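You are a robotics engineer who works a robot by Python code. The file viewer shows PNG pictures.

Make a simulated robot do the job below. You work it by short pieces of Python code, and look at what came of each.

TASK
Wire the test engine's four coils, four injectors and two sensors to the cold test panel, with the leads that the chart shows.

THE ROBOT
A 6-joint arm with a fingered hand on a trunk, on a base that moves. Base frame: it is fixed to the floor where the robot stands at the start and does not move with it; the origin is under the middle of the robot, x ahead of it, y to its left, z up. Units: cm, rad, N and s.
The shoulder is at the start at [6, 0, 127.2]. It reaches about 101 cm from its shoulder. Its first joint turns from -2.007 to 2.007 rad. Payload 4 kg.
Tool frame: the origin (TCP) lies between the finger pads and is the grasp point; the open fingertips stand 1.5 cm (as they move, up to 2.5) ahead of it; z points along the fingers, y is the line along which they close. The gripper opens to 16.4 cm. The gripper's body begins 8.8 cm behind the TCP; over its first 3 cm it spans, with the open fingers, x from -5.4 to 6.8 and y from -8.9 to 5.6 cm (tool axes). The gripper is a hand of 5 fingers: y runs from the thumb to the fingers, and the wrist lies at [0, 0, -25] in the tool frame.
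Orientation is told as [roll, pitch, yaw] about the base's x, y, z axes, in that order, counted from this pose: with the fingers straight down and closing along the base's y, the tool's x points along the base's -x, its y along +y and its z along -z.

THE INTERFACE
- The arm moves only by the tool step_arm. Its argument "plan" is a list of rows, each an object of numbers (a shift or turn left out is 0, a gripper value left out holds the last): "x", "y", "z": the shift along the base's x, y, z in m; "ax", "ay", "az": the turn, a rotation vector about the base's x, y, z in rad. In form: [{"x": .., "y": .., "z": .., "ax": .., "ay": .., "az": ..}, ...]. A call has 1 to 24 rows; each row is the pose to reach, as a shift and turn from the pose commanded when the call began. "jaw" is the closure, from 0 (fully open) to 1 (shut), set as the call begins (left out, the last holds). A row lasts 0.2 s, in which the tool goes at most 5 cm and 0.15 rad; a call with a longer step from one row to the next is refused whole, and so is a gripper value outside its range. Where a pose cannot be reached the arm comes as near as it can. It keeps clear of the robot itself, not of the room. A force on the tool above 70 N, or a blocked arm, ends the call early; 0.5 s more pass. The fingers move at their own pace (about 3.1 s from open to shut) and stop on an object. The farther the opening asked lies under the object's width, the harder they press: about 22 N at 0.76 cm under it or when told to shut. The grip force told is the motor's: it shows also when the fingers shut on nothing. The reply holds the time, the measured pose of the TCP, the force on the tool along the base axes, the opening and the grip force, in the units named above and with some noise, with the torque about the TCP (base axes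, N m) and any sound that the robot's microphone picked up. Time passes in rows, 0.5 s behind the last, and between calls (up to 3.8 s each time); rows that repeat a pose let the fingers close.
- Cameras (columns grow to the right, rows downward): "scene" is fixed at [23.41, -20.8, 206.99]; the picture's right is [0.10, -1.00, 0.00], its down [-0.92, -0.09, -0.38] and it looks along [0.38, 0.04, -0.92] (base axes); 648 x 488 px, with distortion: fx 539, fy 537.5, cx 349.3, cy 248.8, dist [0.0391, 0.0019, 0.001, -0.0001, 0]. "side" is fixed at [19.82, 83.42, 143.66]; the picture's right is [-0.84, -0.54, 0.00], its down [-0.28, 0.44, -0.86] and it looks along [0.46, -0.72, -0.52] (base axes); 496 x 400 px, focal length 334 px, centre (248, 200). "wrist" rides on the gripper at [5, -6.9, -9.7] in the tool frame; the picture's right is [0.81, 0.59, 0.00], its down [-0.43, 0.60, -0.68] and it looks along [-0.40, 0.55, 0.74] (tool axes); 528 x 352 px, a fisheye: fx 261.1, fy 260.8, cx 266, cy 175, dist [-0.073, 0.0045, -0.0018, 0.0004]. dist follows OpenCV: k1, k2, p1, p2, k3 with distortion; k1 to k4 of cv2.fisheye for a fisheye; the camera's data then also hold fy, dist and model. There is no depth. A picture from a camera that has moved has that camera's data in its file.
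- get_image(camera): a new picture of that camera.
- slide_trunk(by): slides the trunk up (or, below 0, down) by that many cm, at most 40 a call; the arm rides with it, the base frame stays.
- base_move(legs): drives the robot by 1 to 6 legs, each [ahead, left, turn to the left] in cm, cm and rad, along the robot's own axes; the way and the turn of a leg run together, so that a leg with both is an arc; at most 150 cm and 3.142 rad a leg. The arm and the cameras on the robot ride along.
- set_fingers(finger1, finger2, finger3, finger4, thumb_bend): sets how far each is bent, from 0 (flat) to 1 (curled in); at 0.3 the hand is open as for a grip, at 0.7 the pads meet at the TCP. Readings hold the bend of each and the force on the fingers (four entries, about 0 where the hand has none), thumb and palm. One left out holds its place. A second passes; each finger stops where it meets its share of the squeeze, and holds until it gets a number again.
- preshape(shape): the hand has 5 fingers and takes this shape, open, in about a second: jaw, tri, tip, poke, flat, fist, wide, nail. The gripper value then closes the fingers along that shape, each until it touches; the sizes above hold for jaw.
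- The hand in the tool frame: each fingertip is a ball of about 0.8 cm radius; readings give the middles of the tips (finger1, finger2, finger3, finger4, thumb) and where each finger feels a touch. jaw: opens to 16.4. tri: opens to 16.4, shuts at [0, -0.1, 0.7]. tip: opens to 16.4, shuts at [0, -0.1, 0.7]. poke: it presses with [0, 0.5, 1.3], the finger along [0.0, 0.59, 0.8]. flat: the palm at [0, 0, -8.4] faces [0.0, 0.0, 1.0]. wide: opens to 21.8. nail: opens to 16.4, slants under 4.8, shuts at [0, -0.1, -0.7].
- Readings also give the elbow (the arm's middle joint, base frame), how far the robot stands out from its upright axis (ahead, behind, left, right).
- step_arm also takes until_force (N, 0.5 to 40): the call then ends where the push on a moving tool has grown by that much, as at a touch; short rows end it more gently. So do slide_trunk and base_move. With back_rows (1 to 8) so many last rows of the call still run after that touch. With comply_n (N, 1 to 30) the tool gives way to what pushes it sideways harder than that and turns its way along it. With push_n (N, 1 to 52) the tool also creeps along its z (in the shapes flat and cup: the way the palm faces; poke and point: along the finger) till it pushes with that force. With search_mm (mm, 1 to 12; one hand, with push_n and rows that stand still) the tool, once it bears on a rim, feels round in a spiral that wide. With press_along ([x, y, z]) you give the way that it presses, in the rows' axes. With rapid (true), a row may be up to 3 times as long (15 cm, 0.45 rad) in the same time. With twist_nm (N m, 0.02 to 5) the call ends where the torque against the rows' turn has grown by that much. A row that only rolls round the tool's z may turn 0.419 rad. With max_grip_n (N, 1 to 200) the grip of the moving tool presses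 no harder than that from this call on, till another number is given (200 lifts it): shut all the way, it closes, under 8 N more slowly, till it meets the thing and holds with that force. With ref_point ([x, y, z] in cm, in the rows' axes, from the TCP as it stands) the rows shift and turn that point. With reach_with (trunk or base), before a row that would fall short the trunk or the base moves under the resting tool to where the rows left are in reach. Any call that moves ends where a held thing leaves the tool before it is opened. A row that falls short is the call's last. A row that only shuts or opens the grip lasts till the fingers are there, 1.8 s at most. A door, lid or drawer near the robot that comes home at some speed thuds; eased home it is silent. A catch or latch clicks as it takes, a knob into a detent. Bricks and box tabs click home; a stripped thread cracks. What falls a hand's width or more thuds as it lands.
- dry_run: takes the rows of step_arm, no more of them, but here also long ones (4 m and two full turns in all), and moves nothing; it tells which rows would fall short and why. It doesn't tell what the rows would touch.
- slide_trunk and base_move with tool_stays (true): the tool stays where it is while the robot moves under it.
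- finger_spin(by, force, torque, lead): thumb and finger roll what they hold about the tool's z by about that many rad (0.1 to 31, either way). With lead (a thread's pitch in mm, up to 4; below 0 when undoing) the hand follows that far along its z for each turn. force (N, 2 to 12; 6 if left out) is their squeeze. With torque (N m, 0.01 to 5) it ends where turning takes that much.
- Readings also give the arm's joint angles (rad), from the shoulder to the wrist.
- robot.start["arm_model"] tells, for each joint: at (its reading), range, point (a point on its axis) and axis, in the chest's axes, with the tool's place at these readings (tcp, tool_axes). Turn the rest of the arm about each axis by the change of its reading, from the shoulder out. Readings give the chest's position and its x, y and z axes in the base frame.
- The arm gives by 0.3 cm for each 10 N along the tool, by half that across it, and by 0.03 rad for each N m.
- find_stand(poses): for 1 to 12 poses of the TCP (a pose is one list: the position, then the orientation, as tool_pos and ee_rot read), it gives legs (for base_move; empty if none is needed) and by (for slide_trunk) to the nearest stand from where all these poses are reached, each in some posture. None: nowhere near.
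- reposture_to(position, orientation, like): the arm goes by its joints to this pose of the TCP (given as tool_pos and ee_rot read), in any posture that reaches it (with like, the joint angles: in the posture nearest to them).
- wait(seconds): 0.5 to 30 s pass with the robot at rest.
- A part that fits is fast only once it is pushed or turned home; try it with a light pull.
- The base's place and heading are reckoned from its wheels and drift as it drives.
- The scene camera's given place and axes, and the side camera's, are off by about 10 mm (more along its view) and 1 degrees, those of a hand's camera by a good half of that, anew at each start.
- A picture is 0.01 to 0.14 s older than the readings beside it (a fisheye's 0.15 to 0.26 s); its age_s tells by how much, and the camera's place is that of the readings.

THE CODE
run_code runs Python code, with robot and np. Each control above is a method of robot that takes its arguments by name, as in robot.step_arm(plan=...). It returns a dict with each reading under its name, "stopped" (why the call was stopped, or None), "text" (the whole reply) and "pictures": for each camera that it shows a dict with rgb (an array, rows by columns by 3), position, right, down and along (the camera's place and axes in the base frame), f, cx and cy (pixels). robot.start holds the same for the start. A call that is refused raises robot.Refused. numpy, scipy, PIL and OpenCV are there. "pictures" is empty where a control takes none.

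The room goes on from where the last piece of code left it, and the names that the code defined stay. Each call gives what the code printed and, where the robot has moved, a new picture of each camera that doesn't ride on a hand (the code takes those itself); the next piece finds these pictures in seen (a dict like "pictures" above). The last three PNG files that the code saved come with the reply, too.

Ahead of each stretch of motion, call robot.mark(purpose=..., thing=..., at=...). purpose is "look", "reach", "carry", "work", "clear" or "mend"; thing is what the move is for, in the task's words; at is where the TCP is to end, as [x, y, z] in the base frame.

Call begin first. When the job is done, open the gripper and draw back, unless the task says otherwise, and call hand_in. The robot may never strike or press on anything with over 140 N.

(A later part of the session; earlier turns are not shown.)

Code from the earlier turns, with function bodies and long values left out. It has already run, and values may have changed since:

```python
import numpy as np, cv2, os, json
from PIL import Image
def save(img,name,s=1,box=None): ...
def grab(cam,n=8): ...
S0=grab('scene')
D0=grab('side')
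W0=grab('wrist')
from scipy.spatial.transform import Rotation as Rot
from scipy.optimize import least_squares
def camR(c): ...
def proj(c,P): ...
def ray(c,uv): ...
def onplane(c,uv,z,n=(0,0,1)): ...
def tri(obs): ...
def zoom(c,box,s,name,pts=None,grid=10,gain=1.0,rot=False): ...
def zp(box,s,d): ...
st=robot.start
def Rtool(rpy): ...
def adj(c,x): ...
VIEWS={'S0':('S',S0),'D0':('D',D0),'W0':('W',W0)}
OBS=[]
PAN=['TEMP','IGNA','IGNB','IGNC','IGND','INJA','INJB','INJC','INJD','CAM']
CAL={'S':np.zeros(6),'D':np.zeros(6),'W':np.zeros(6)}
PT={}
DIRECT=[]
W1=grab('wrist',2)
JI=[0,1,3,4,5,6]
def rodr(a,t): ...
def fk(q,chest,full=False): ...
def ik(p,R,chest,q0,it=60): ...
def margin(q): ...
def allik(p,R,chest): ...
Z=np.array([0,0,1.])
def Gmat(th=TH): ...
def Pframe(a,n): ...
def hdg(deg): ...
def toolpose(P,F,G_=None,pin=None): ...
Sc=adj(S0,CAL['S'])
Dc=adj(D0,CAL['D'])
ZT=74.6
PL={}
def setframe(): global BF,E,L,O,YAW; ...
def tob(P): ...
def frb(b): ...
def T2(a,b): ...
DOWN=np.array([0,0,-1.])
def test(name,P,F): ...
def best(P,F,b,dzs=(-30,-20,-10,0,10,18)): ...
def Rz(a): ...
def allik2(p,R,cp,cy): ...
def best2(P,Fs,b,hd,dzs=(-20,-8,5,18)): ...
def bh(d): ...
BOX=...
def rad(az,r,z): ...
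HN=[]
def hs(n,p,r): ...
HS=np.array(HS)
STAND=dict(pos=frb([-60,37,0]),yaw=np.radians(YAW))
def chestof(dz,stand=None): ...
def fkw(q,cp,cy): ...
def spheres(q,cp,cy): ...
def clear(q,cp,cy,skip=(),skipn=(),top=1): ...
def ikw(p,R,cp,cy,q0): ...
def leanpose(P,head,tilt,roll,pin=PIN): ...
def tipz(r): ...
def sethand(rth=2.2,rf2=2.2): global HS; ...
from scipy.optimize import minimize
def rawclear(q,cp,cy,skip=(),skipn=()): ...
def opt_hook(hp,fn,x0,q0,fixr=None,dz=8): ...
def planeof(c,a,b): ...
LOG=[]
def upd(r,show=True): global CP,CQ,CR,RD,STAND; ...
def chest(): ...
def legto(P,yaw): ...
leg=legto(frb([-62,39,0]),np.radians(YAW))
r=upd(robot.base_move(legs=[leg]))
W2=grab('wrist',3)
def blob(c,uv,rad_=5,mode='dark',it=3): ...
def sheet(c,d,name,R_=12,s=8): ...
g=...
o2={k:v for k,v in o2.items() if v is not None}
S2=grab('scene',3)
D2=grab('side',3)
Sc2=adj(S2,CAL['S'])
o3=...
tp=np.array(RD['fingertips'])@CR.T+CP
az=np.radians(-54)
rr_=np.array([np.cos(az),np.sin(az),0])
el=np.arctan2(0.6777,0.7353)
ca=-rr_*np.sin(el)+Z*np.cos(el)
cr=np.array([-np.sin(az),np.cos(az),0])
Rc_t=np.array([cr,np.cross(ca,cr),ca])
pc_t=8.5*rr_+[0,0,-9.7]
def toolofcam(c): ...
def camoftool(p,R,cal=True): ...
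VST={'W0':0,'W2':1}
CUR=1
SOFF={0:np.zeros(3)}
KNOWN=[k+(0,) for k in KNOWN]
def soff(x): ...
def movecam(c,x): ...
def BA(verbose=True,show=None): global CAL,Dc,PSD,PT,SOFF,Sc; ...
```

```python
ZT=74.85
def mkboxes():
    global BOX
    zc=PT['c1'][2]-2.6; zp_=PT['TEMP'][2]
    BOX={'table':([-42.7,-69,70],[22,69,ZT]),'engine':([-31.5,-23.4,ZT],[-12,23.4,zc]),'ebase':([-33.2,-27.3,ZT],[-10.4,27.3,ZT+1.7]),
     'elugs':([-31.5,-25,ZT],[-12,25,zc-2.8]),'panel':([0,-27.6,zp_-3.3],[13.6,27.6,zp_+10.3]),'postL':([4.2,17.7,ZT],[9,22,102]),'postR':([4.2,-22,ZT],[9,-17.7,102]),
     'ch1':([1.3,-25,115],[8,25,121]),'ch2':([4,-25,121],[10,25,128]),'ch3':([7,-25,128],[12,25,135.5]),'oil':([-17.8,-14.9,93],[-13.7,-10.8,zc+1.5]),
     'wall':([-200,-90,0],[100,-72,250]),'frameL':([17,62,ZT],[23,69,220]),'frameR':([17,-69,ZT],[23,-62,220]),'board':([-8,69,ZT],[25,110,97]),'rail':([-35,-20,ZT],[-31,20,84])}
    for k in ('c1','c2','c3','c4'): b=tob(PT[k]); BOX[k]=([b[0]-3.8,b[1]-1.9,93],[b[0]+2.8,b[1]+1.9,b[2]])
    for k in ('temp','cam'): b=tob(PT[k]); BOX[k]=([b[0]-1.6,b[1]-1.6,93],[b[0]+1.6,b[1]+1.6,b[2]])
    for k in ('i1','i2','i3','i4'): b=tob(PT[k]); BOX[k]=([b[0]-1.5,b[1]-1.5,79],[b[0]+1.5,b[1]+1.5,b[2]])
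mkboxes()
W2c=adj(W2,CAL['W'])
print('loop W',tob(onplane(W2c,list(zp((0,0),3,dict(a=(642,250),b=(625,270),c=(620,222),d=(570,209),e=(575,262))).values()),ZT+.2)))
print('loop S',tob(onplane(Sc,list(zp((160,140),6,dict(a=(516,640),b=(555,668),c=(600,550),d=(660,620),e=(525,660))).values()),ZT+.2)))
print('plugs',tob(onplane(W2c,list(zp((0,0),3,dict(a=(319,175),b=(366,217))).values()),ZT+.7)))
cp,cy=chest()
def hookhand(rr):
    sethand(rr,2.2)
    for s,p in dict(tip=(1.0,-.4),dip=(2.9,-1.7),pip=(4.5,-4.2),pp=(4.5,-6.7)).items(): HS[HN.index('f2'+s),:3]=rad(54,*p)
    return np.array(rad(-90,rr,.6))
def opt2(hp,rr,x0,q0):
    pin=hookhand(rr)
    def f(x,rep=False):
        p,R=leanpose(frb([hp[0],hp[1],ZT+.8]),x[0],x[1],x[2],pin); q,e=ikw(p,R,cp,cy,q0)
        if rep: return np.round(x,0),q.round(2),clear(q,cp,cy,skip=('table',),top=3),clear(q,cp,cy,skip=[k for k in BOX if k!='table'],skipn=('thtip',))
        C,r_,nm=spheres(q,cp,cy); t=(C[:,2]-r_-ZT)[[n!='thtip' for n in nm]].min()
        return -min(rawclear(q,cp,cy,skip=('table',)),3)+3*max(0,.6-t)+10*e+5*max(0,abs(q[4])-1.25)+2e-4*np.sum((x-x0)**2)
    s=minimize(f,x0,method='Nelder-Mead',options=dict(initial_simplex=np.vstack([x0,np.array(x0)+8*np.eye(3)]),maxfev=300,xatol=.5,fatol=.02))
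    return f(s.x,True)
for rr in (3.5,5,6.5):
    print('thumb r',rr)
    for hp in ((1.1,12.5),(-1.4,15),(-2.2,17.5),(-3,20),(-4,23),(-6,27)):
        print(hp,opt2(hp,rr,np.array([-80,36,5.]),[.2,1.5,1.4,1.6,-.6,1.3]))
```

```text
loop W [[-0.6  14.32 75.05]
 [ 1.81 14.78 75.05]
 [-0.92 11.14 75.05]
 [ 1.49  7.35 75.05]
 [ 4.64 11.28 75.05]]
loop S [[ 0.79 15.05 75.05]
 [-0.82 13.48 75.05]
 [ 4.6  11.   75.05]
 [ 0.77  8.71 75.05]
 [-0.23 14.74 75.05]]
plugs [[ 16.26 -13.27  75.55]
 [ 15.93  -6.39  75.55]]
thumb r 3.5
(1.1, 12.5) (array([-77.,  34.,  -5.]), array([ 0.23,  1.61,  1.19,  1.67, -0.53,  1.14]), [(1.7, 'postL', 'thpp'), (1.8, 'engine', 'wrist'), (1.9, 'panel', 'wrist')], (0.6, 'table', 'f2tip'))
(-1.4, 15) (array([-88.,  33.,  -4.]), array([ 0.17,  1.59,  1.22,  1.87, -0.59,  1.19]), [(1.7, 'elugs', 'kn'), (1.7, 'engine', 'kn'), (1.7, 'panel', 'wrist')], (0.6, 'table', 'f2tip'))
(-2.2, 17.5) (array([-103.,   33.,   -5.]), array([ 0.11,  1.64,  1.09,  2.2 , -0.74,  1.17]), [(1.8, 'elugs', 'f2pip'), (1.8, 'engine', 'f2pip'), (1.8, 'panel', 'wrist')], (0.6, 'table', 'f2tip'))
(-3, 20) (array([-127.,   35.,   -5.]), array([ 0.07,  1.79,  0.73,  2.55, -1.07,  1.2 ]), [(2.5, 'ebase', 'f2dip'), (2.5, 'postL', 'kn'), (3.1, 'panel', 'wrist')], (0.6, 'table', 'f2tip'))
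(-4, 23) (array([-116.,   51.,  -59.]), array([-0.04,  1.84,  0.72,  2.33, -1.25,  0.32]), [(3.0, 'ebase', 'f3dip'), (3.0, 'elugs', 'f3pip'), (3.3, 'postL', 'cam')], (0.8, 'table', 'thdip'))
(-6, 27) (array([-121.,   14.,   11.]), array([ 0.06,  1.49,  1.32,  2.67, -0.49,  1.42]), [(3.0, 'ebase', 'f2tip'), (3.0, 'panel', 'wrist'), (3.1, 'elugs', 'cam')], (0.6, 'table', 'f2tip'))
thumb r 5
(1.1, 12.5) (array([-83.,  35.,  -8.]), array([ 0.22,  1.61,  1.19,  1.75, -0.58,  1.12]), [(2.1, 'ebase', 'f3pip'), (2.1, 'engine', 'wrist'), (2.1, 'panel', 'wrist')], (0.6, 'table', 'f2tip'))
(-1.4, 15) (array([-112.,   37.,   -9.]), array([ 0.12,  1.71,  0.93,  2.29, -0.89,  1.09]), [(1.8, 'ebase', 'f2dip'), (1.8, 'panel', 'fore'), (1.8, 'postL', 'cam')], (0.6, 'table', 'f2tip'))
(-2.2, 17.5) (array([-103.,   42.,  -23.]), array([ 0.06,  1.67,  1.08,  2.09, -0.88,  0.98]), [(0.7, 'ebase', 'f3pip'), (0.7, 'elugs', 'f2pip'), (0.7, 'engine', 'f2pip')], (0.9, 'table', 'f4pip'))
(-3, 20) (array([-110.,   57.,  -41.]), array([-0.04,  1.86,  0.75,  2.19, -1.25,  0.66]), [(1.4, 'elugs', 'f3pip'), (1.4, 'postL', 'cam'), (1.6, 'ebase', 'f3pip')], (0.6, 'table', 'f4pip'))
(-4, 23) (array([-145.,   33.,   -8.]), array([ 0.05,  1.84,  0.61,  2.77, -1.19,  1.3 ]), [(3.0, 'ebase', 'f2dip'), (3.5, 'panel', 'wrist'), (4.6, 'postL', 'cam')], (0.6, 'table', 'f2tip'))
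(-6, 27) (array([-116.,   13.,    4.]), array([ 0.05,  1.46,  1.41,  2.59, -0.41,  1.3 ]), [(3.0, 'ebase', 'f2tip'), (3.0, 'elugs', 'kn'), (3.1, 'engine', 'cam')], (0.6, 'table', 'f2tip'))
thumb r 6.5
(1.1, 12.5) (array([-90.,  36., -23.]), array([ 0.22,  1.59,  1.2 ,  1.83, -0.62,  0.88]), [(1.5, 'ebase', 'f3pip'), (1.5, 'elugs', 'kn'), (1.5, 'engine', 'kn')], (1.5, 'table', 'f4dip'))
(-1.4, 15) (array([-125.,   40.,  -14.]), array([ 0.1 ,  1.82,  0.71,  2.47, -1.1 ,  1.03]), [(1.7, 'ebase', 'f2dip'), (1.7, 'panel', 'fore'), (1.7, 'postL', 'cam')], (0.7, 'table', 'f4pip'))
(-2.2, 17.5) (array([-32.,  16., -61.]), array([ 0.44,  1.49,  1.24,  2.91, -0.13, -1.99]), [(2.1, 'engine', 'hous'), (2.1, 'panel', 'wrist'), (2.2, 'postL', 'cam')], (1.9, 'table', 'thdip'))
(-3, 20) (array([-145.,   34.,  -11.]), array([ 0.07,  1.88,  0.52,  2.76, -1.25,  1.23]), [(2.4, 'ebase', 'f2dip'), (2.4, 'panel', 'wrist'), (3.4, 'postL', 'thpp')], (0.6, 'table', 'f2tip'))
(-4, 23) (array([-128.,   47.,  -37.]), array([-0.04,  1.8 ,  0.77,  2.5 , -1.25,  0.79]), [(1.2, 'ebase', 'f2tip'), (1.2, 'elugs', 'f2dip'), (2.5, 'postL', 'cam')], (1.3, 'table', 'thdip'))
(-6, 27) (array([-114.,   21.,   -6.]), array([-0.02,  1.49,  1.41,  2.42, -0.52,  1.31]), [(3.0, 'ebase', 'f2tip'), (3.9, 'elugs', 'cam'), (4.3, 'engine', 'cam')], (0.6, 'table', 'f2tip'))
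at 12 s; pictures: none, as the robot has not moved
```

```python
from scipy.spatial.transform import Slerp
from scipy.interpolate import PchipInterpolator
def sync(n=1):
    global WC,TP,TR
    WC=grab('wrist',n); TP,TR=toolofcam(WC); return WC
def spline(keys,step=3.0,rstep=0.11,ease=True):
    """keys: list of (p,R) beginning with the present pose -> list of (p,R) rows"""
    P=np.array([k[0] for k in keys]); Q=Rot.from_matrix([k[1] for k in keys]).as_quat()
    for i in range(1,len(Q)):
        if Q[i]@Q[i-1]<0: Q[i]=-Q[i]
    RR=Rot.from_quat(Q); d=np.maximum(np.linalg.norm(np.diff(P,axis=0),axis=1)/step,(RR[1:]*RR[:-1].inv()).magnitude()/rstep)+1e-3
    s=np.r_[0,np.cumsum(d)]; f=PchipInterpolator(s,np.hstack([P,Q])); ss=np.linspace(0,s[-1],600); X=f(ss); RR=Rot.from_quat(X[:,3:])
    c=np.r_[0,np.cumsum(np.maximum(np.linalg.norm(np.diff(X[:,:3],axis=0),axis=1)/step,(RR[1:]*RR[:-1].inv()).magnitude()/rstep)+1e-9)]
    n=max(1,int(np.ceil(c[-1])))
    w=np.ones(n) if (not ease or n<3) else np.r_[.55,np.ones(n-1),.45]
    t=np.cumsum(w)/w.sum()*c[-1]; X=f(np.interp(t,c,ss))
    return [(x[:3],Rot.from_quat(x[3:]).as_matrix()) for x in X]
def check(path,q0=None,skip=(),skipn=(),verbose=True):
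    cp,cy=chest(); q=np.array(CQ if q0 is None else q0); worst=[]; mm=9; dq=0; qs=[]
    for i,(p,R) in enumerate(path):
        q2,e=ikw(p,R,cp,cy,q); dq=max(dq,np.abs(q2-q).max()); q=q2; qs.append(q); mm=min(mm,margin(q).min()-(5 if e>2e-3 else 0))
        worst.append(clear(q,cp,cy,skip,skipn)+(i,))
    if verbose: print('rows',len(path),'margin %.2f dq %.2f'%(mm,dq),'q end',q,'min clear',sorted(worst)[:2],'end',worst[-1])
    return mm,min(worst),q,dq
def rows(path,p0,R0):
    out=[]
    for p,R in path:
        d=(p-p0)/100; a=Rot.from_matrix(R@R0.T).as_rotvec()
        out.append(dict(x=float(d[0]),y=float(d[1]),z=float(d[2]),ax=float(a[0]),ay=float(a[1]),az=float(a[2])))
    return out
def run(path,**kw):
    p0,R0=TP,TR; n=int(np.ceil(len(path)/24)); m=int(np.ceil(len(path)/n))
    for i in range(0,len(path),m):
        seg=path[i:i+m]; r=upd(robot.step_arm(plan=rows(seg,p0,R0),**kw)); p0,R0=seg[-1]
        if r['stopped']: break
    sync(); print('   err',TP-path[-1][0],np.degrees(Rot.from_matrix(TR@path[-1][1].T).as_rotvec()),'bench',tob(TP))
    return r
def rpy(R): return Rot.from_matrix(R@np.diag([-1.,1,-1])).as_euler('xyz').tolist()
def q7(q): return [float(v) for v in (q[0],q[1],0,q[2],q[3],q[4],q[5])]
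pinH=hookhand(3.5)
def hk(e,l,z,head,tilt,roll=-5): return leanpose(frb([e,l,z]),head,tilt,roll,pinH)
zin=ZT+.8+1.3
IN=[hk(-9,36,84,-105,36),hk(-4.5,24,zin+.8,-112,37),hk(-2.3,17.5,zin,-103,37),hk(-1.4,15,zin,-89,37),hk(1.1,12.5,zin,-78,37)]
cp,cy=chest(); qpre,e=ikw(*IN[0],cp,cy,[0,1.5,1.3,2.2,-.8,1.2]); print(qpre,e)
check(spline(IN,1.5),qpre,skipn=('thtip',),skip=('table',))
for t in np.linspace(0,1,11):
    q=CQ+t*(qpre-CQ); print(t.round(1),tob(fkw(q,cp,cy)[0]),clear(q,cp,cy))
```

```text
[-0.27  1.35  1.51  2.36 -0.8   1.46] 3.77839276121487e-06
rows 21 margin 0.48 dq 0.14 q end [ 0.21  1.59  1.22  1.63 -0.58  1.21] min clear [(1.1, 'postL', 'cam', 18), (1.2, 'elugs', 'f2pip', 11)] end (1.3, 'postL', 'cam', 20)
0.0 [-20.51   9.02 125.71] (19.0, 'ch1', 'f4pip')
0.1 [-11.26  13.05 122.42] (10.6, 'ch1', 'f3pip')
0.2 [ -3.28  16.98 119.5 ] (3.0, 'ch1', 'f3dip')
0.3 [  3.1   20.51 116.41] (-3.0, 'ch1', 'f3dip')
0.4 [  7.62  23.54 112.75] (-3.4, 'panel', 'thtip')
0.5 [ 10.03  26.13 108.31] (-4.7, 'panel', 'f3pip')
0.6 [ 10.11  28.44 103.18] (-3.0, 'panel', 'f3pip')
0.7 [ 7.78 30.64 97.68] (-1.1, 'panel', 'f2pip')
0.8 [ 3.1  32.89 92.29] (3.9, 'panel', 'f2pp')
0.9 [-3.66 35.27 87.57] (6.8, 'panel', 'cam')
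1.0 [-12.04  37.84  84.02] (8.5, 'table', 'thtip')
at 12 s; pictures: none, as the robot has not moved
```

```python
sync()
for via in [(-22,42,92),(-26,44,92),(-28,48,90),(-30,44,95),(-24,50,88),(-32,50,88)]:
    pv=hk(*via,-105,36); qv,e=ikw(*pv,cp,cy,qpre)
    cl=[clear(CQ+t*(qv-CQ),cp,cy) for t in np.linspace(0,1,21)]
    print(via,qv,min(cl))
print(robot.dry_run(plan=rows([hk(-26,44,92,-105,36)],TP,TR))['text'])
```

```text
(-22, 42, 92) [-0.5   1.06  1.99  2.41 -0.7   1.69] (-0.3, 'ch1', 'f3pip')
(-26, 44, 92) [-0.6   1.05  2.06  2.46 -0.66  1.76] (0.9, 'ch1', 'f3pip')
(-28, 48, 90) [-0.72  1.11  2.    2.57 -0.66  1.76] (1.1, 'ch1', 'f3pip')
(-30, 44, 95) [-0.67  0.94  2.2   2.49 -0.63  1.8 ] (2.9, 'ch1', 'f3pip')
(-24, 50, 88) [-0.69  1.18  1.83  2.6  -0.73  1.69] (0.4, 'panel', 'f4pip')
(-32, 50, 88) [-0.83  1.16  2.    2.64 -0.62  1.81] (2.1, 'ch1', 'f3pip')
every row is in reach
fingertips at the last pose, as now bent (base frame): [[41.5, 38.0, 94.8], [38.4, 31.9, 92.4], [41.2, 34.3, 94.0], [41.9, 33.6, 94.9], [44.6, 32.4, 92.2]]
at 12 s; pictures: scene, side
```

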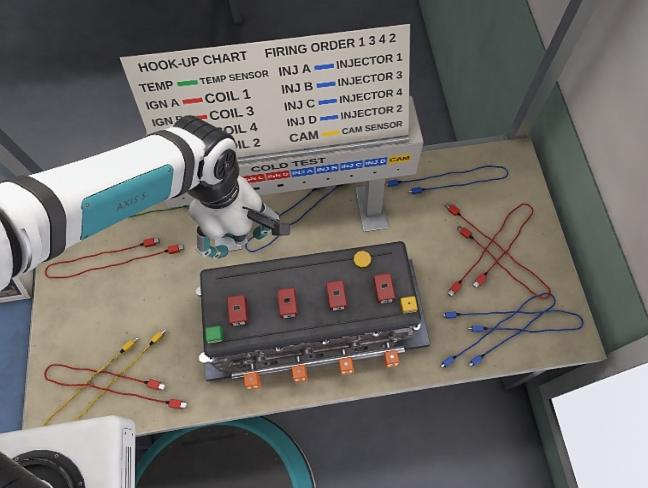

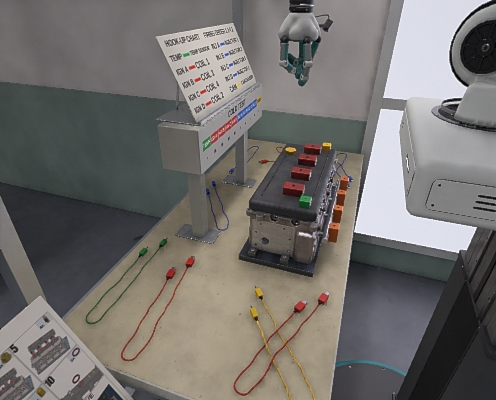

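```python
def jspline(qs,step=4.0,rstep=0.135,jstep=0.3,ease=True,cpcy=None):
    cp,cy=cpcy or chest(); qs=np.array(qs)
    def cost(Q):
        F=[fkw(q,cp,cy)[:2] for q in Q]; P=np.array([f[0] for f in F]); RR=Rot.from_matrix([f[1] for f in F])
        return np.max([np.linalg.norm(np.diff(P,axis=0),axis=1)/step,(RR[1:]*RR[:-1].inv()).magnitude()/rstep,np.abs(np.diff(Q,axis=0)).max(1)/jstep],0)+1e-9
    d=[cost(np.linspace(a,b,12)).sum() for a,b in zip(qs[:-1],qs[1:])]; s=np.r_[0,np.cumsum(d)]
    f=PchipInterpolator(s,qs); ss=np.linspace(0,s[-1],250); c=np.r_[0,np.cumsum(cost(f(ss)))]
    n=max(1,int(np.ceil(c[-1]))); w=np.ones(n) if (not ease or n<3) else np.r_[.55,np.ones(n-1),.45]
    Q=f(np.interp(np.cumsum(w)/w.sum()*c[-1],c,ss)); return [fkw(q,cp,cy)[:2] for q in Q],Q
def fixpath(path,pa=None,pb=None):
    """blend out the model's offset at the start (pa = measured pose) """
    cp,cy=chest(); p0,R0=fkw(CQ,cp,cy)[:2]; dp=TP-p0; dr=Rot.from_matrix(TR@R0.T).as_rotvec(); n=len(path)
    return [(p+dp*(1-(i+1)/n),Rot.from_rotvec(dr*(1-(i+1)/n)).as_matrix()@R) for i,(p,R) in enumerate(path)]
print('model offset',TP-fkw(CQ,cp,cy)[0])
path,Q=jspline([CQ,[-.15,.55,2.15,1.3,.55,-.6],[-.42,.95,2.0,1.5,-.3,.6],qpre])
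for q,(p,R) in list(zip(Q,path))[::3]: print(q,tob(p),clear(q,cp,cy))
path=fixpath(path); print(len(path))
m=int(np.ceil(len(path)/np.ceil(len(path)/24)))
print(robot.dry_run(plan=rows(path[:m],TP,TR))['text'])
```

```text
model offset [ 0.2  -0.08 -0.19]
[ 0.66  0.24  1.98  0.04  0.94 -2.22] [-19.59  10.95 125.23] (18.0, 'ch1', 'f4pip')
[ 0.51  0.26  2.03  0.3   0.92 -2.  ] [-15.18  21.81 123.1 ] (13.6, 'ch1', 'f4pip')
[ 0.35  0.3   2.08  0.57  0.89 -1.74] [-11.78  33.11 121.41] (10.9, 'ch1', 'f4pip')
[ 0.19  0.36  2.12  0.84  0.82 -1.45] [ -9.74  43.15 119.58] (13.5, 'panel', 'f4pip')
[ 0.05  0.42  2.14  1.06  0.73 -1.14] [ -9.06  50.68 117.03] (17.7, 'ch2', 'wrist')
[-0.08  0.5   2.15  1.23  0.62 -0.81] [ -9.55  55.98 113.39] (19.7, 'board', 'thtip')
[-0.19  0.59  2.15  1.33  0.49 -0.46] [-10.92  58.95 108.51] (14.5, 'board', 'thtip')
[-0.29  0.69  2.12  1.39  0.25 -0.1 ] [-11.27  58.49 102.48] (10.0, 'board', 'thtip')
[-0.37  0.81  2.07  1.43 -0.03  0.24] [-10.83  55.76  97.35] (9.4, 'board', 'thdip')
[-0.42  0.93  2.01  1.49 -0.27  0.56] [-10.18  51.79  93.7 ] (9.5, 'board', 'cam')
[-0.42  1.04  1.93  1.6  -0.44  0.82] [-9.87 47.65 91.07] (12.4, 'board', 'cam')
[-0.41  1.14  1.84  1.76 -0.58  1.04] [-9.94 44.11 89.22] (12.8, 'table', 'thtip')
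[-0.38  1.22  1.73  1.95 -0.69  1.23] [-10.6   41.16  87.59] (11.5, 'table', 'thtip')
[-0.33  1.3   1.61  2.17 -0.77  1.37] [-11.57  38.98  85.77] (10.1, 'table', 'thtip')
[-0.27  1.35  1.51  2.36 -0.8   1.46] [-12.04  37.84  84.02] (8.5, 'table', 'thtip')
43
every row is in reach
fingertips at the last pose, as now bent (base frame): [[54.5, 46.3, 106.3], [59.3, 49.7, 102.1], [56.1, 49.2, 104.6], [55.9, 50.3, 105.2], [53.5, 51.9, 102.6]]
at 12 s; pictures: scene, side
```

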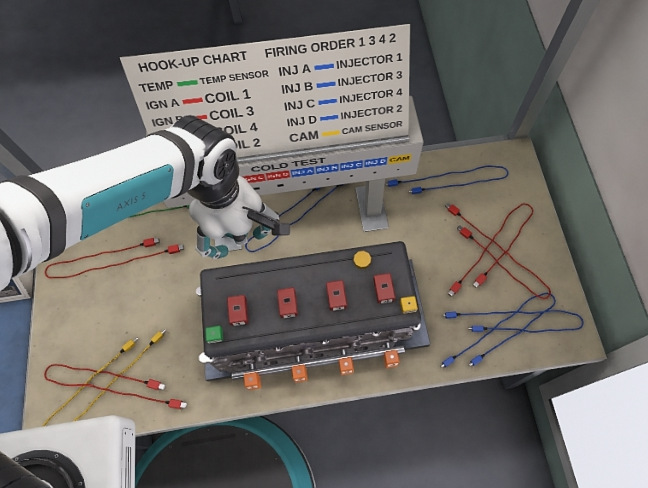

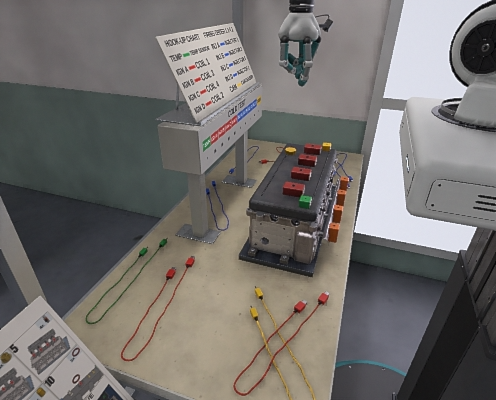

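```python
path,Q=jspline([CQ,[.12,.55,2.15,1.3,.6,-.6],[-.2,.95,2.0,1.55,-.3,.55],qpre])
print(len(path),min(clear(q,cp,cy) for q in Q),[tob(p).round(0).tolist() for p,R in path[::5]],Q[:,4].round(2))
path=fixpath(path)
if min(clear(q,cp,cy) for q in Q)[0]>5:
    r=upd(robot.set_fingers(finger2=0.72,thumb_bend=0.55))
    k=len(path)-24 if len(path)-24>17 else 18
    r=run(path[:k]); print(Q[k-1])
    if not r['stopped']:
        print(robot.dry_run(plan=rows(path[k:],TP,TR))['text'])
        r=run(path[k:])
    print(r['bend'],r['fingertips'],r['chest position'])
    W3=sync(3); zoom(W3,(0,0,528,352),3,'c.png',proj(adj(W3,CAL['W']),[PT[k] for k in PT]),grid=20)
```

```text
42 (8.5, 'table', 'thtip') [[-20.0, 11.0, 125.0], [-14.0, 25.0, 122.0], [-10.0, 36.0, 119.0], [-7.0, 43.0, 114.0], [-8.0, 47.0, 106.0], [-8.0, 44.0, 97.0], [-10.0, 39.0, 91.0], [-11.0, 36.0, 88.0], [-12.0, 37.0, 84.0]] [ 0.94  0.93  0.93  0.92  0.91  0.9   0.89  0.87  0.86  0.84  0.82  0.79  0.77  0.74  0.71  0.68  0.65  0.61  0.57  0.51  0.43  0.34  0.24  0.14  0.04 -0.05
 -0.15 -0.23 -0.3  -0.36 -0.42 -0.47 -0.52 -0.57 -0.61 -0.65 -0.69 -0.72 -0.75 -0.77 -0.79 -0.8 ]
t=13.5 tcp [ 58.99  -0.44 125.66] F [-0.07, 0.04, -0.29] q [ 0.68  0.24  1.97  0.    0.94 -2.25] stop: None 
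t=17.6 tcp [ 62.72  38.61 111.81] F [0.0, -0.3, -0.7] q [ 0.13  0.53  2.16  1.29  0.6  -0.64] stop: None ["joints allow a turn about the tool's z of: [3.665, -2.269]"]
   err [-0.24  0.02  0.17] [-0.34 -0.08 -0.19] bench [ -7.41  45.77 111.72]
[ 0.13  0.54  2.15  1.28  0.61 -0.65]
every row is in reach
fingertips at the last pose, as now bent (base frame): [[60.1, 34.3, 86.6], [59.8, 29.3, 83.8], [59.9, 30.7, 85.9], [60.6, 30.0, 86.7], [63.7, 28.8, 84.1]]
t=23.5 tcp [60.2  29.66 84.02] F [-0.9, 0.0, 0.7] q [-0.28  1.35  1.51  2.35 -0.81  1.46] stop: None ["joints allow a turn about the tool's z of: [1.571, -4.363]"]
   err [ 0.18 -0.01 -0.  ] [-0.31  0.04  0.11] bench [-11.86  37.79  84.02]
[1.0, 0.72, 0.83, 0.86, 0.55] [[-2.13, 0.65, -4.86], [0.27, 0.45, 0.52], [0.35, 0.22, -2.1], [1.17, -0.62, -2.36], [-0.09, -3.53, 0.38]] [10.94, 18.52, 138.18]
at 24 s; pictures: scene, side, c.png
```

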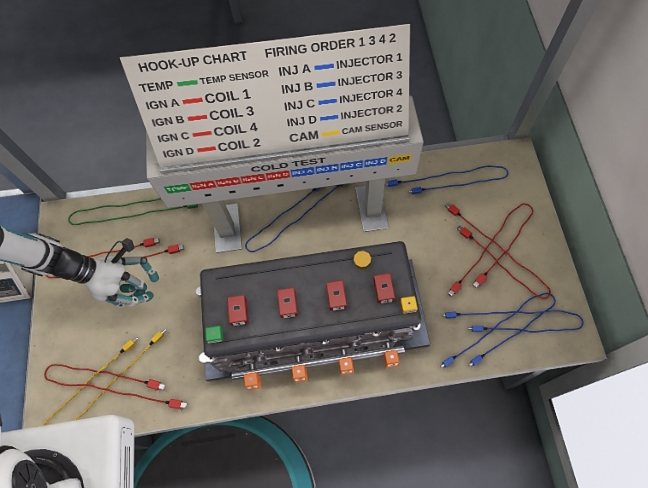

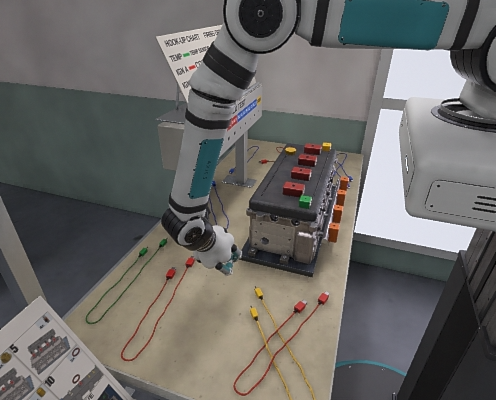

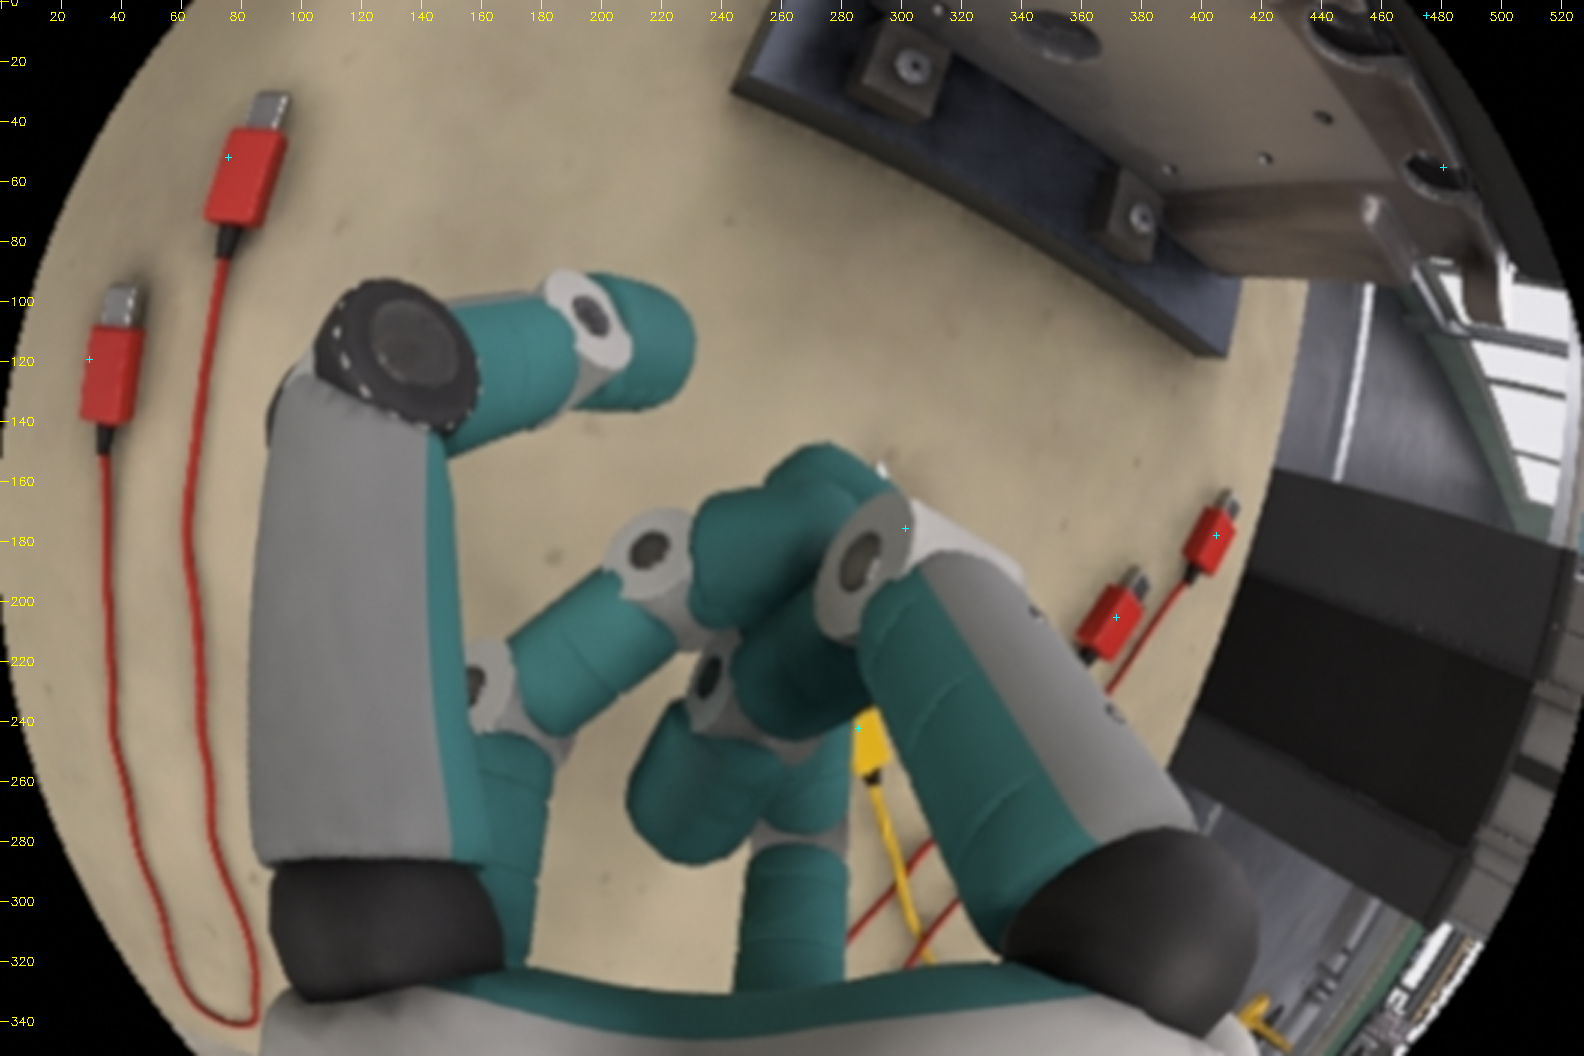

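```python
a=zoom(W3,(15,20,115,160),9,None); b=zoom(W3,(350,150,420,240),14,None)
Image.fromarray(np.hstack([a,b])).save('a.png')
D3=grab('side',2);S3=grab('scene',2)
tp=np.array(RD['fingertips'])@TR.T+TP
a=zoom(S3,(80,225,200,325),8,None,proj(Sc,tp)); b=zoom(D3,(160,200,260,300),8,None,proj(Dc,tp))
Image.fromarray(np.hstack([a,b])).save('b.png')
print(TP-CP,np.degrees(Rot.from_matrix(TR@CR.T).as_rotvec()))
```

```text
[ 0.15 -0.05 -0.  ] [-0.02 -0.05  0.15]
at 24 s; pictures: a.png, b.png
```

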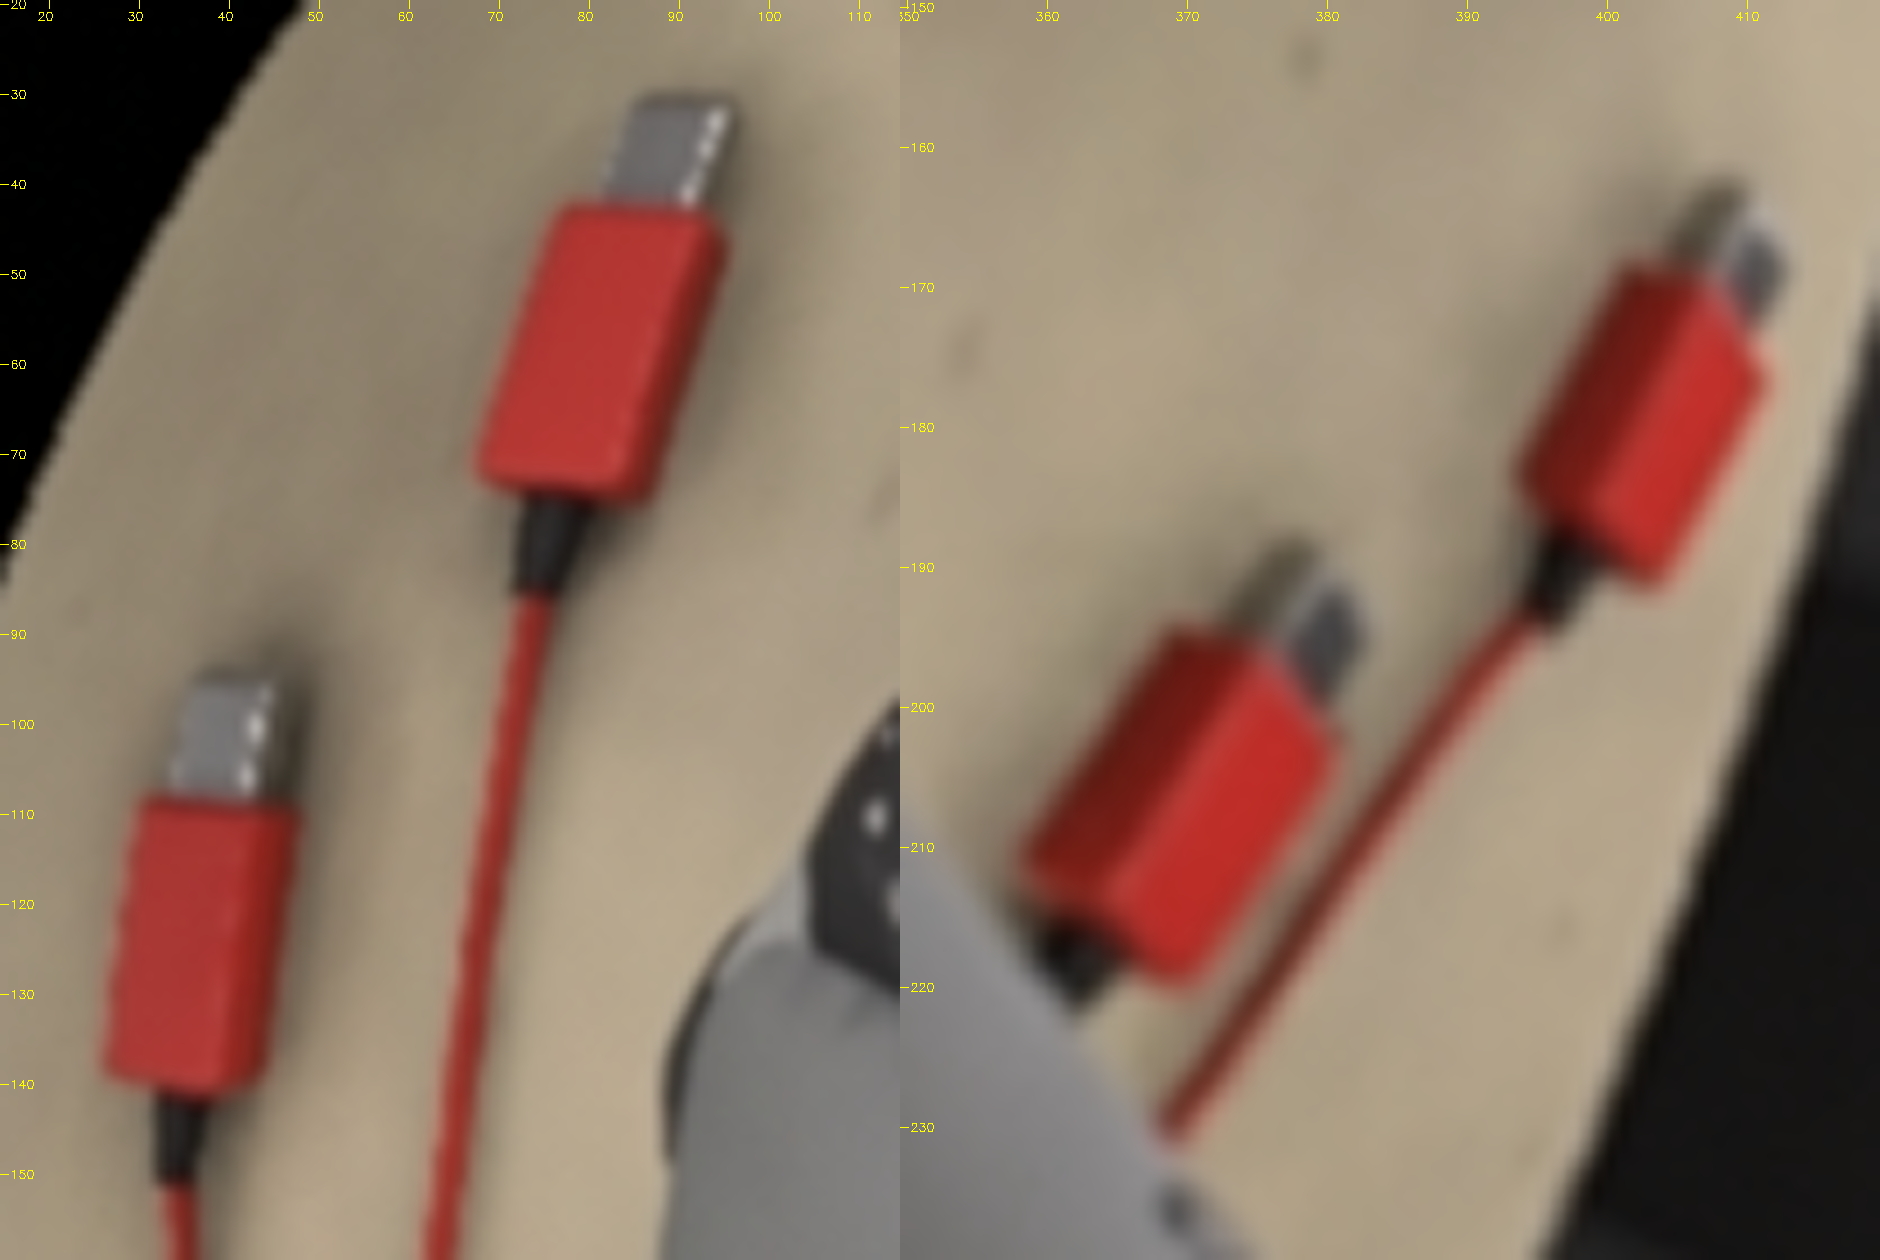

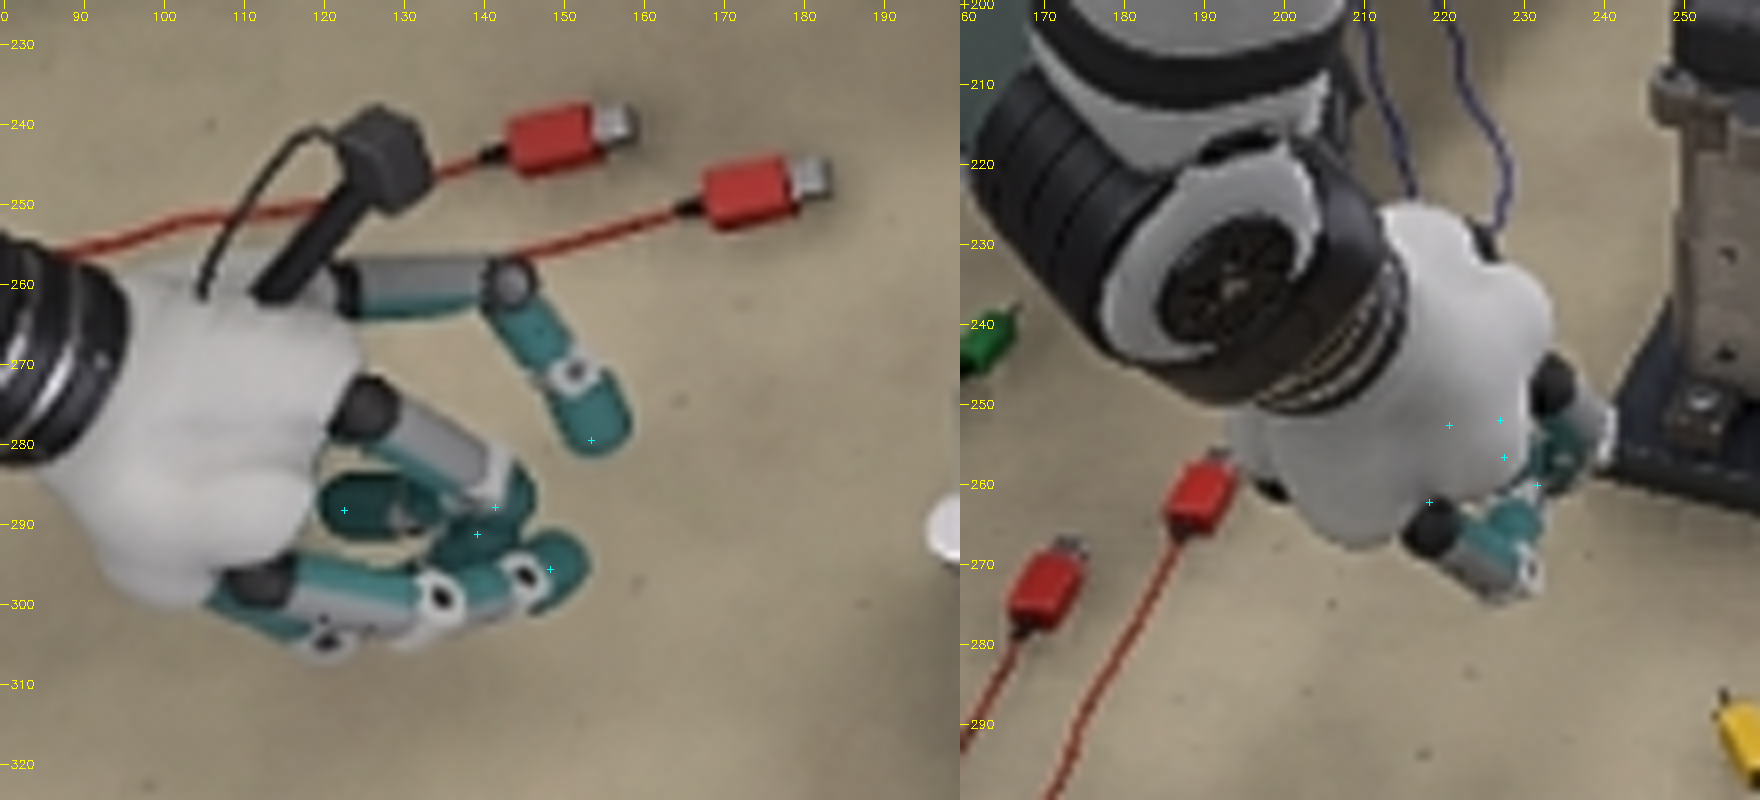

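```python
from scipy.spatial import ConvexHull
from scipy.ndimage import map_coordinates
_sph=np.array([[np.cos(a)*np.cos(b),np.sin(a)*np.cos(b),np.sin(b)] for a in np.radians([0,30,60,90]) for b in np.radians([0,30,60])]+[[0,0,1]])
_sg=np.array([[i,j,k] for i in(-1,1) for j in(-1,1) for k in(-1,1)])
def rbox(c,d,r):
    h=np.array(d)/2-r; return (np.array(c)+(_sg[:,None,:]*(h+r*_sph[None]))).reshape(-1,3)
def cyl(x0,x1,r0,r1=None):
    a=np.linspace(0,2*np.pi,16,endpoint=False); r1=r0 if r1 is None else r1
    return np.vstack([np.c_[np.full(16,x),r*np.cos(a),r*np.sin(a)] for x,r in((x0,r0),(x1,r1))])
DIM={'red':dict(b=[2.8,1.75,1.3],t=[1.2,1.2,.7]),'blue':dict(b=[2.6,1.4,1.3],t=[.95,.55,.55]),'yellow':dict(b=[2.6,1.3,1.3],t=[1.4,.35,.35]),'green':dict(b=[2.6,1.3,1.3],t=[1.4,.35,.35])}
def parts(kind,b=None):
    d=DIM[kind]; b=d['b'] if b is None else b; t=d['t']
    tip=rbox([b[0]/2+t[0]/2,0,0],t,.12) if kind=='red' else cyl(b[0]/2,b[0]/2+t[0],t[1]/2)
    return rbox([0,0,0],b,.14),tip,cyl(-b[0]/2,-b[0]/2-1.0,.38,.25)
def score(rgb,kind):
    r,g,b=[rgb[...,i].astype(float) for i in range(3)]; s=r+g+b+30
    if kind=='red': return (r-np.maximum(g,b))/s/.2
    if kind=='blue': return (b-np.maximum(r,g))/s/.13
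    if kind=='green': return np.minimum(g-r,(g-b)*1.2)/s/.13
    if kind=='yellow': return (np.minimum(r,g*1.15)-b)/s/.25
def hull(c,pts):
    uv=proj(c,pts); return uv[ConvexHull(uv).vertices]
def sdist(H,X):
    A=H; B=np.roll(H,-1,0); d=B-A; l=np.linalg.norm(d,axis=1); n=np.c_[d[:,1],-d[:,0]]/l[:,None]
    return ((X[:,None,:]-A[None])*n[None]).sum(2).max(1)
def edges(c,H,kind,rng=6,others=(),sp=1.5):
    im=c['f32'] if 'f32' in c else c['rgb'].astype(np.float32)
    B=np.roll(H,-1,0); l=np.linalg.norm(B-H,axis=1); s=np.r_[0,np.cumsum(l)]; ss=np.arange(0,s[-1],sp); i=np.searchsorted(s,ss,side='right')-1
    d=(B-H)[i]/l[i][:,None]; X=H[i]+d*(ss-s[i])[:,None]; n=np.c_[d[:,1],-d[:,0]]
    t=np.arange(-rng-3,rng+3.01,.25); Q=X[:,None,:]+t[None,:,None]*n[:,None,:]
    pr=np.stack([map_coordinates(im[...,k],[Q[...,1],Q[...,0]],order=1,mode='nearest') for k in range(3)],-1); sc=score(pr,kind); out=[];oc=[]
    for j in range(len(X)):
        cr_=np.nonzero((sc[j,:-1]>1)&(sc[j,1:]<=1))[0]; cr_=cr_[(cr_>=12)&(cr_<len(t)-12)]
        if not len(cr_): continue
        k=cr_[np.abs(t[cr_]).argmin()]; w=8 if c.get('model')=='fisheye' else 6
        a=pr[j,k-w]; b=pr[j,k+w]
        if sc[j,k-w]<1 or sc[j,k+w]>1: continue
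        f=((pr[j,k-w:k+w+1]-b)@(a-b))/((a-b)@(a-b)); z=np.nonzero((f[:-1]>.5)&(f[1:]<=.5))[0][0]
        e=X[j]+n[j]*(t[k-w+z]+.25*(f[z]-.5)/(f[z]-f[z+1]))
        if any(sdist(O_,e[None])[0]<1.5 for O_ in others): continue
        out.append(e); oc.append(b)
    return np.array(out).reshape(-1,2),np.array(oc).reshape(-1,3)
def isfinger(col): return (col[:,1]-col[:,0]>8)&(col[:,2]-col[:,0]>8)
def drawplug(c,P,F,kind,name,s=10,m=14,pts=None,extra=None,label=None):
    Hs=[hull(c,p@F.T+P) for p in parts(kind)]; A=np.vstack(Hs); h,w=c['rgb'].shape[:2]
    x0,y0=np.maximum(A.min(0)-m,0).astype(int); x1,y1=np.minimum(A.max(0)+m,[w,h]).astype(int)
    im=zoom(c,(x0,y0,x1,y1),s,None,extra)
    for H in Hs: cv2.polylines(im,[((H-[x0,y0]+.5)*s).astype(np.int32)],True,(0,255,255),1)
    if pts is not None:
        for p in pts: cv2.circle(im,tuple(((p-[x0,y0]+.5)*s).astype(int).tolist()),2,(255,255,255),-1)
    if name: Image.fromarray(im).save(name)
    return im
def hcat(ims,name):
    h=max(i.shape[0] for i in ims); Image.fromarray(np.hstack([cv2.copyMakeBorder(i,0,h-i.shape[0],0,4,cv2.BORDER_CONSTANT) for i in ims])).save(name)
def fitflat(cams,P,head,kind,free_z=False,free_dim=False,rng=8):
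    x=np.r_[P,head,DIM[kind]['b']].astype(float); x0=x.copy()
    for it,rg in enumerate((rng,rng,4,2.5)):
        F=Pframe(hdg(x[3]),DOWN); Es=[]
        for c in cams:
            pa=parts(kind,x[4:]); Hs=[hull(c,p@F.T+x[:3]) for p in pa]; e,oc=edges(c,Hs[0],kind,rg if c.get('model')=='fisheye' else min(rg,3),Hs[1:] if it>1 else (),1.5 if c.get('model')=='fisheye' else .8)
            Es.append(e[~isfinger(oc)])
        def res(y):
            F=Pframe(hdg(y[3]),DOWN); b=parts(kind,y[4:])[0]@F.T+y[:3]
            return np.concatenate([sdist(hull(c,b),e)/.4 for c,e in zip(cams,Es) if len(e)]+[[(y[2]-x0[2])/(1 if free_z else .003),(y[3]-x0[3])/30],(y[:2]-x0[:2])/2,(y[4:]-x0[4:])/(.5 if free_dim and it>1 else .002)])
        s=least_squares(res,x,loss='cauchy',f_scale=3 if it<2 else 1.2,diff_step=None,x_scale=[.1,.1,.1,2,.1,.1,.1]); x=s.x
    return x,Es,float(np.sqrt(np.median(s.fun**2)))*.4
W3c=adj(W3,CAL['W']); ims=[]
for k,uv in dict(r1b=(81,59),r1a=(37,125),r2a=(370,207),r2b=(403,180)).items():
    P=onplane(W3c,uv,ZT+.65); x,Es,e=fitflat([W3c],P,PL[k][1],'red',free_dim=True); print(k,tob(x[:3]),x[3:],e)
    ims.append(drawplug(W3c,x[:3],Pframe(hdg(x[3]),DOWN),'red',None,8,8,Es[0]))
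    for nm,c in (('S',Sc),('D',Dc),('W2',W2c)):
        y,Es,e=fitflat([c],x[:3],x[3],'red',rng=4); print('   ',nm,tob(y[:3]),y[3].round(1),round(e,2))
hcat(ims,'a.png')
```

```text
r1b [ 2.   34.09 75.5 ] [-70.13   2.6    1.79   1.19] 0.07366313522290727
    S [ 2.73 33.54 75.5 ] -70.9 0.15
    D [ 2.67 33.89 75.5 ] -71.6 0.03
    W2 [ 2.72 33.55 75.5 ] -68.6 0.07
r1a [ 4.85 40.14 75.5 ] [-70.3    2.62   1.74   1.29] 0.08178106222517455
    S [ 5.65 39.71 75.5 ] -71.2 0.12
    D [ 5.63 40.01 75.5 ] -69.9 0.07
    W2 [ 5.53 40.19 75.5 ] -70.7 0.04
r2a [-31.46  39.52  75.5 ] [-96.96   2.53   1.75   1.24] 0.0555762079348804
    S [-31.62  39.1   75.5 ] -97.7 0.22
    D [-31.74  39.5   75.5 ] -102.5 0.09
    W2 [-31.41  39.5   75.5 ] -96.7 0.04
r2b [-36.49  34.78  75.5 ] [-94.23   2.53   1.79   1.18] 0.04171127325471691
    S [-36.9   34.22  75.5 ] -93.5 0.22
    D [-36.96  34.78  75.5 ] -95.3 0.1
    W2 [-36.81  34.11  75.5 ] -91.7 0.11
at 24 s; pictures: a.png
```

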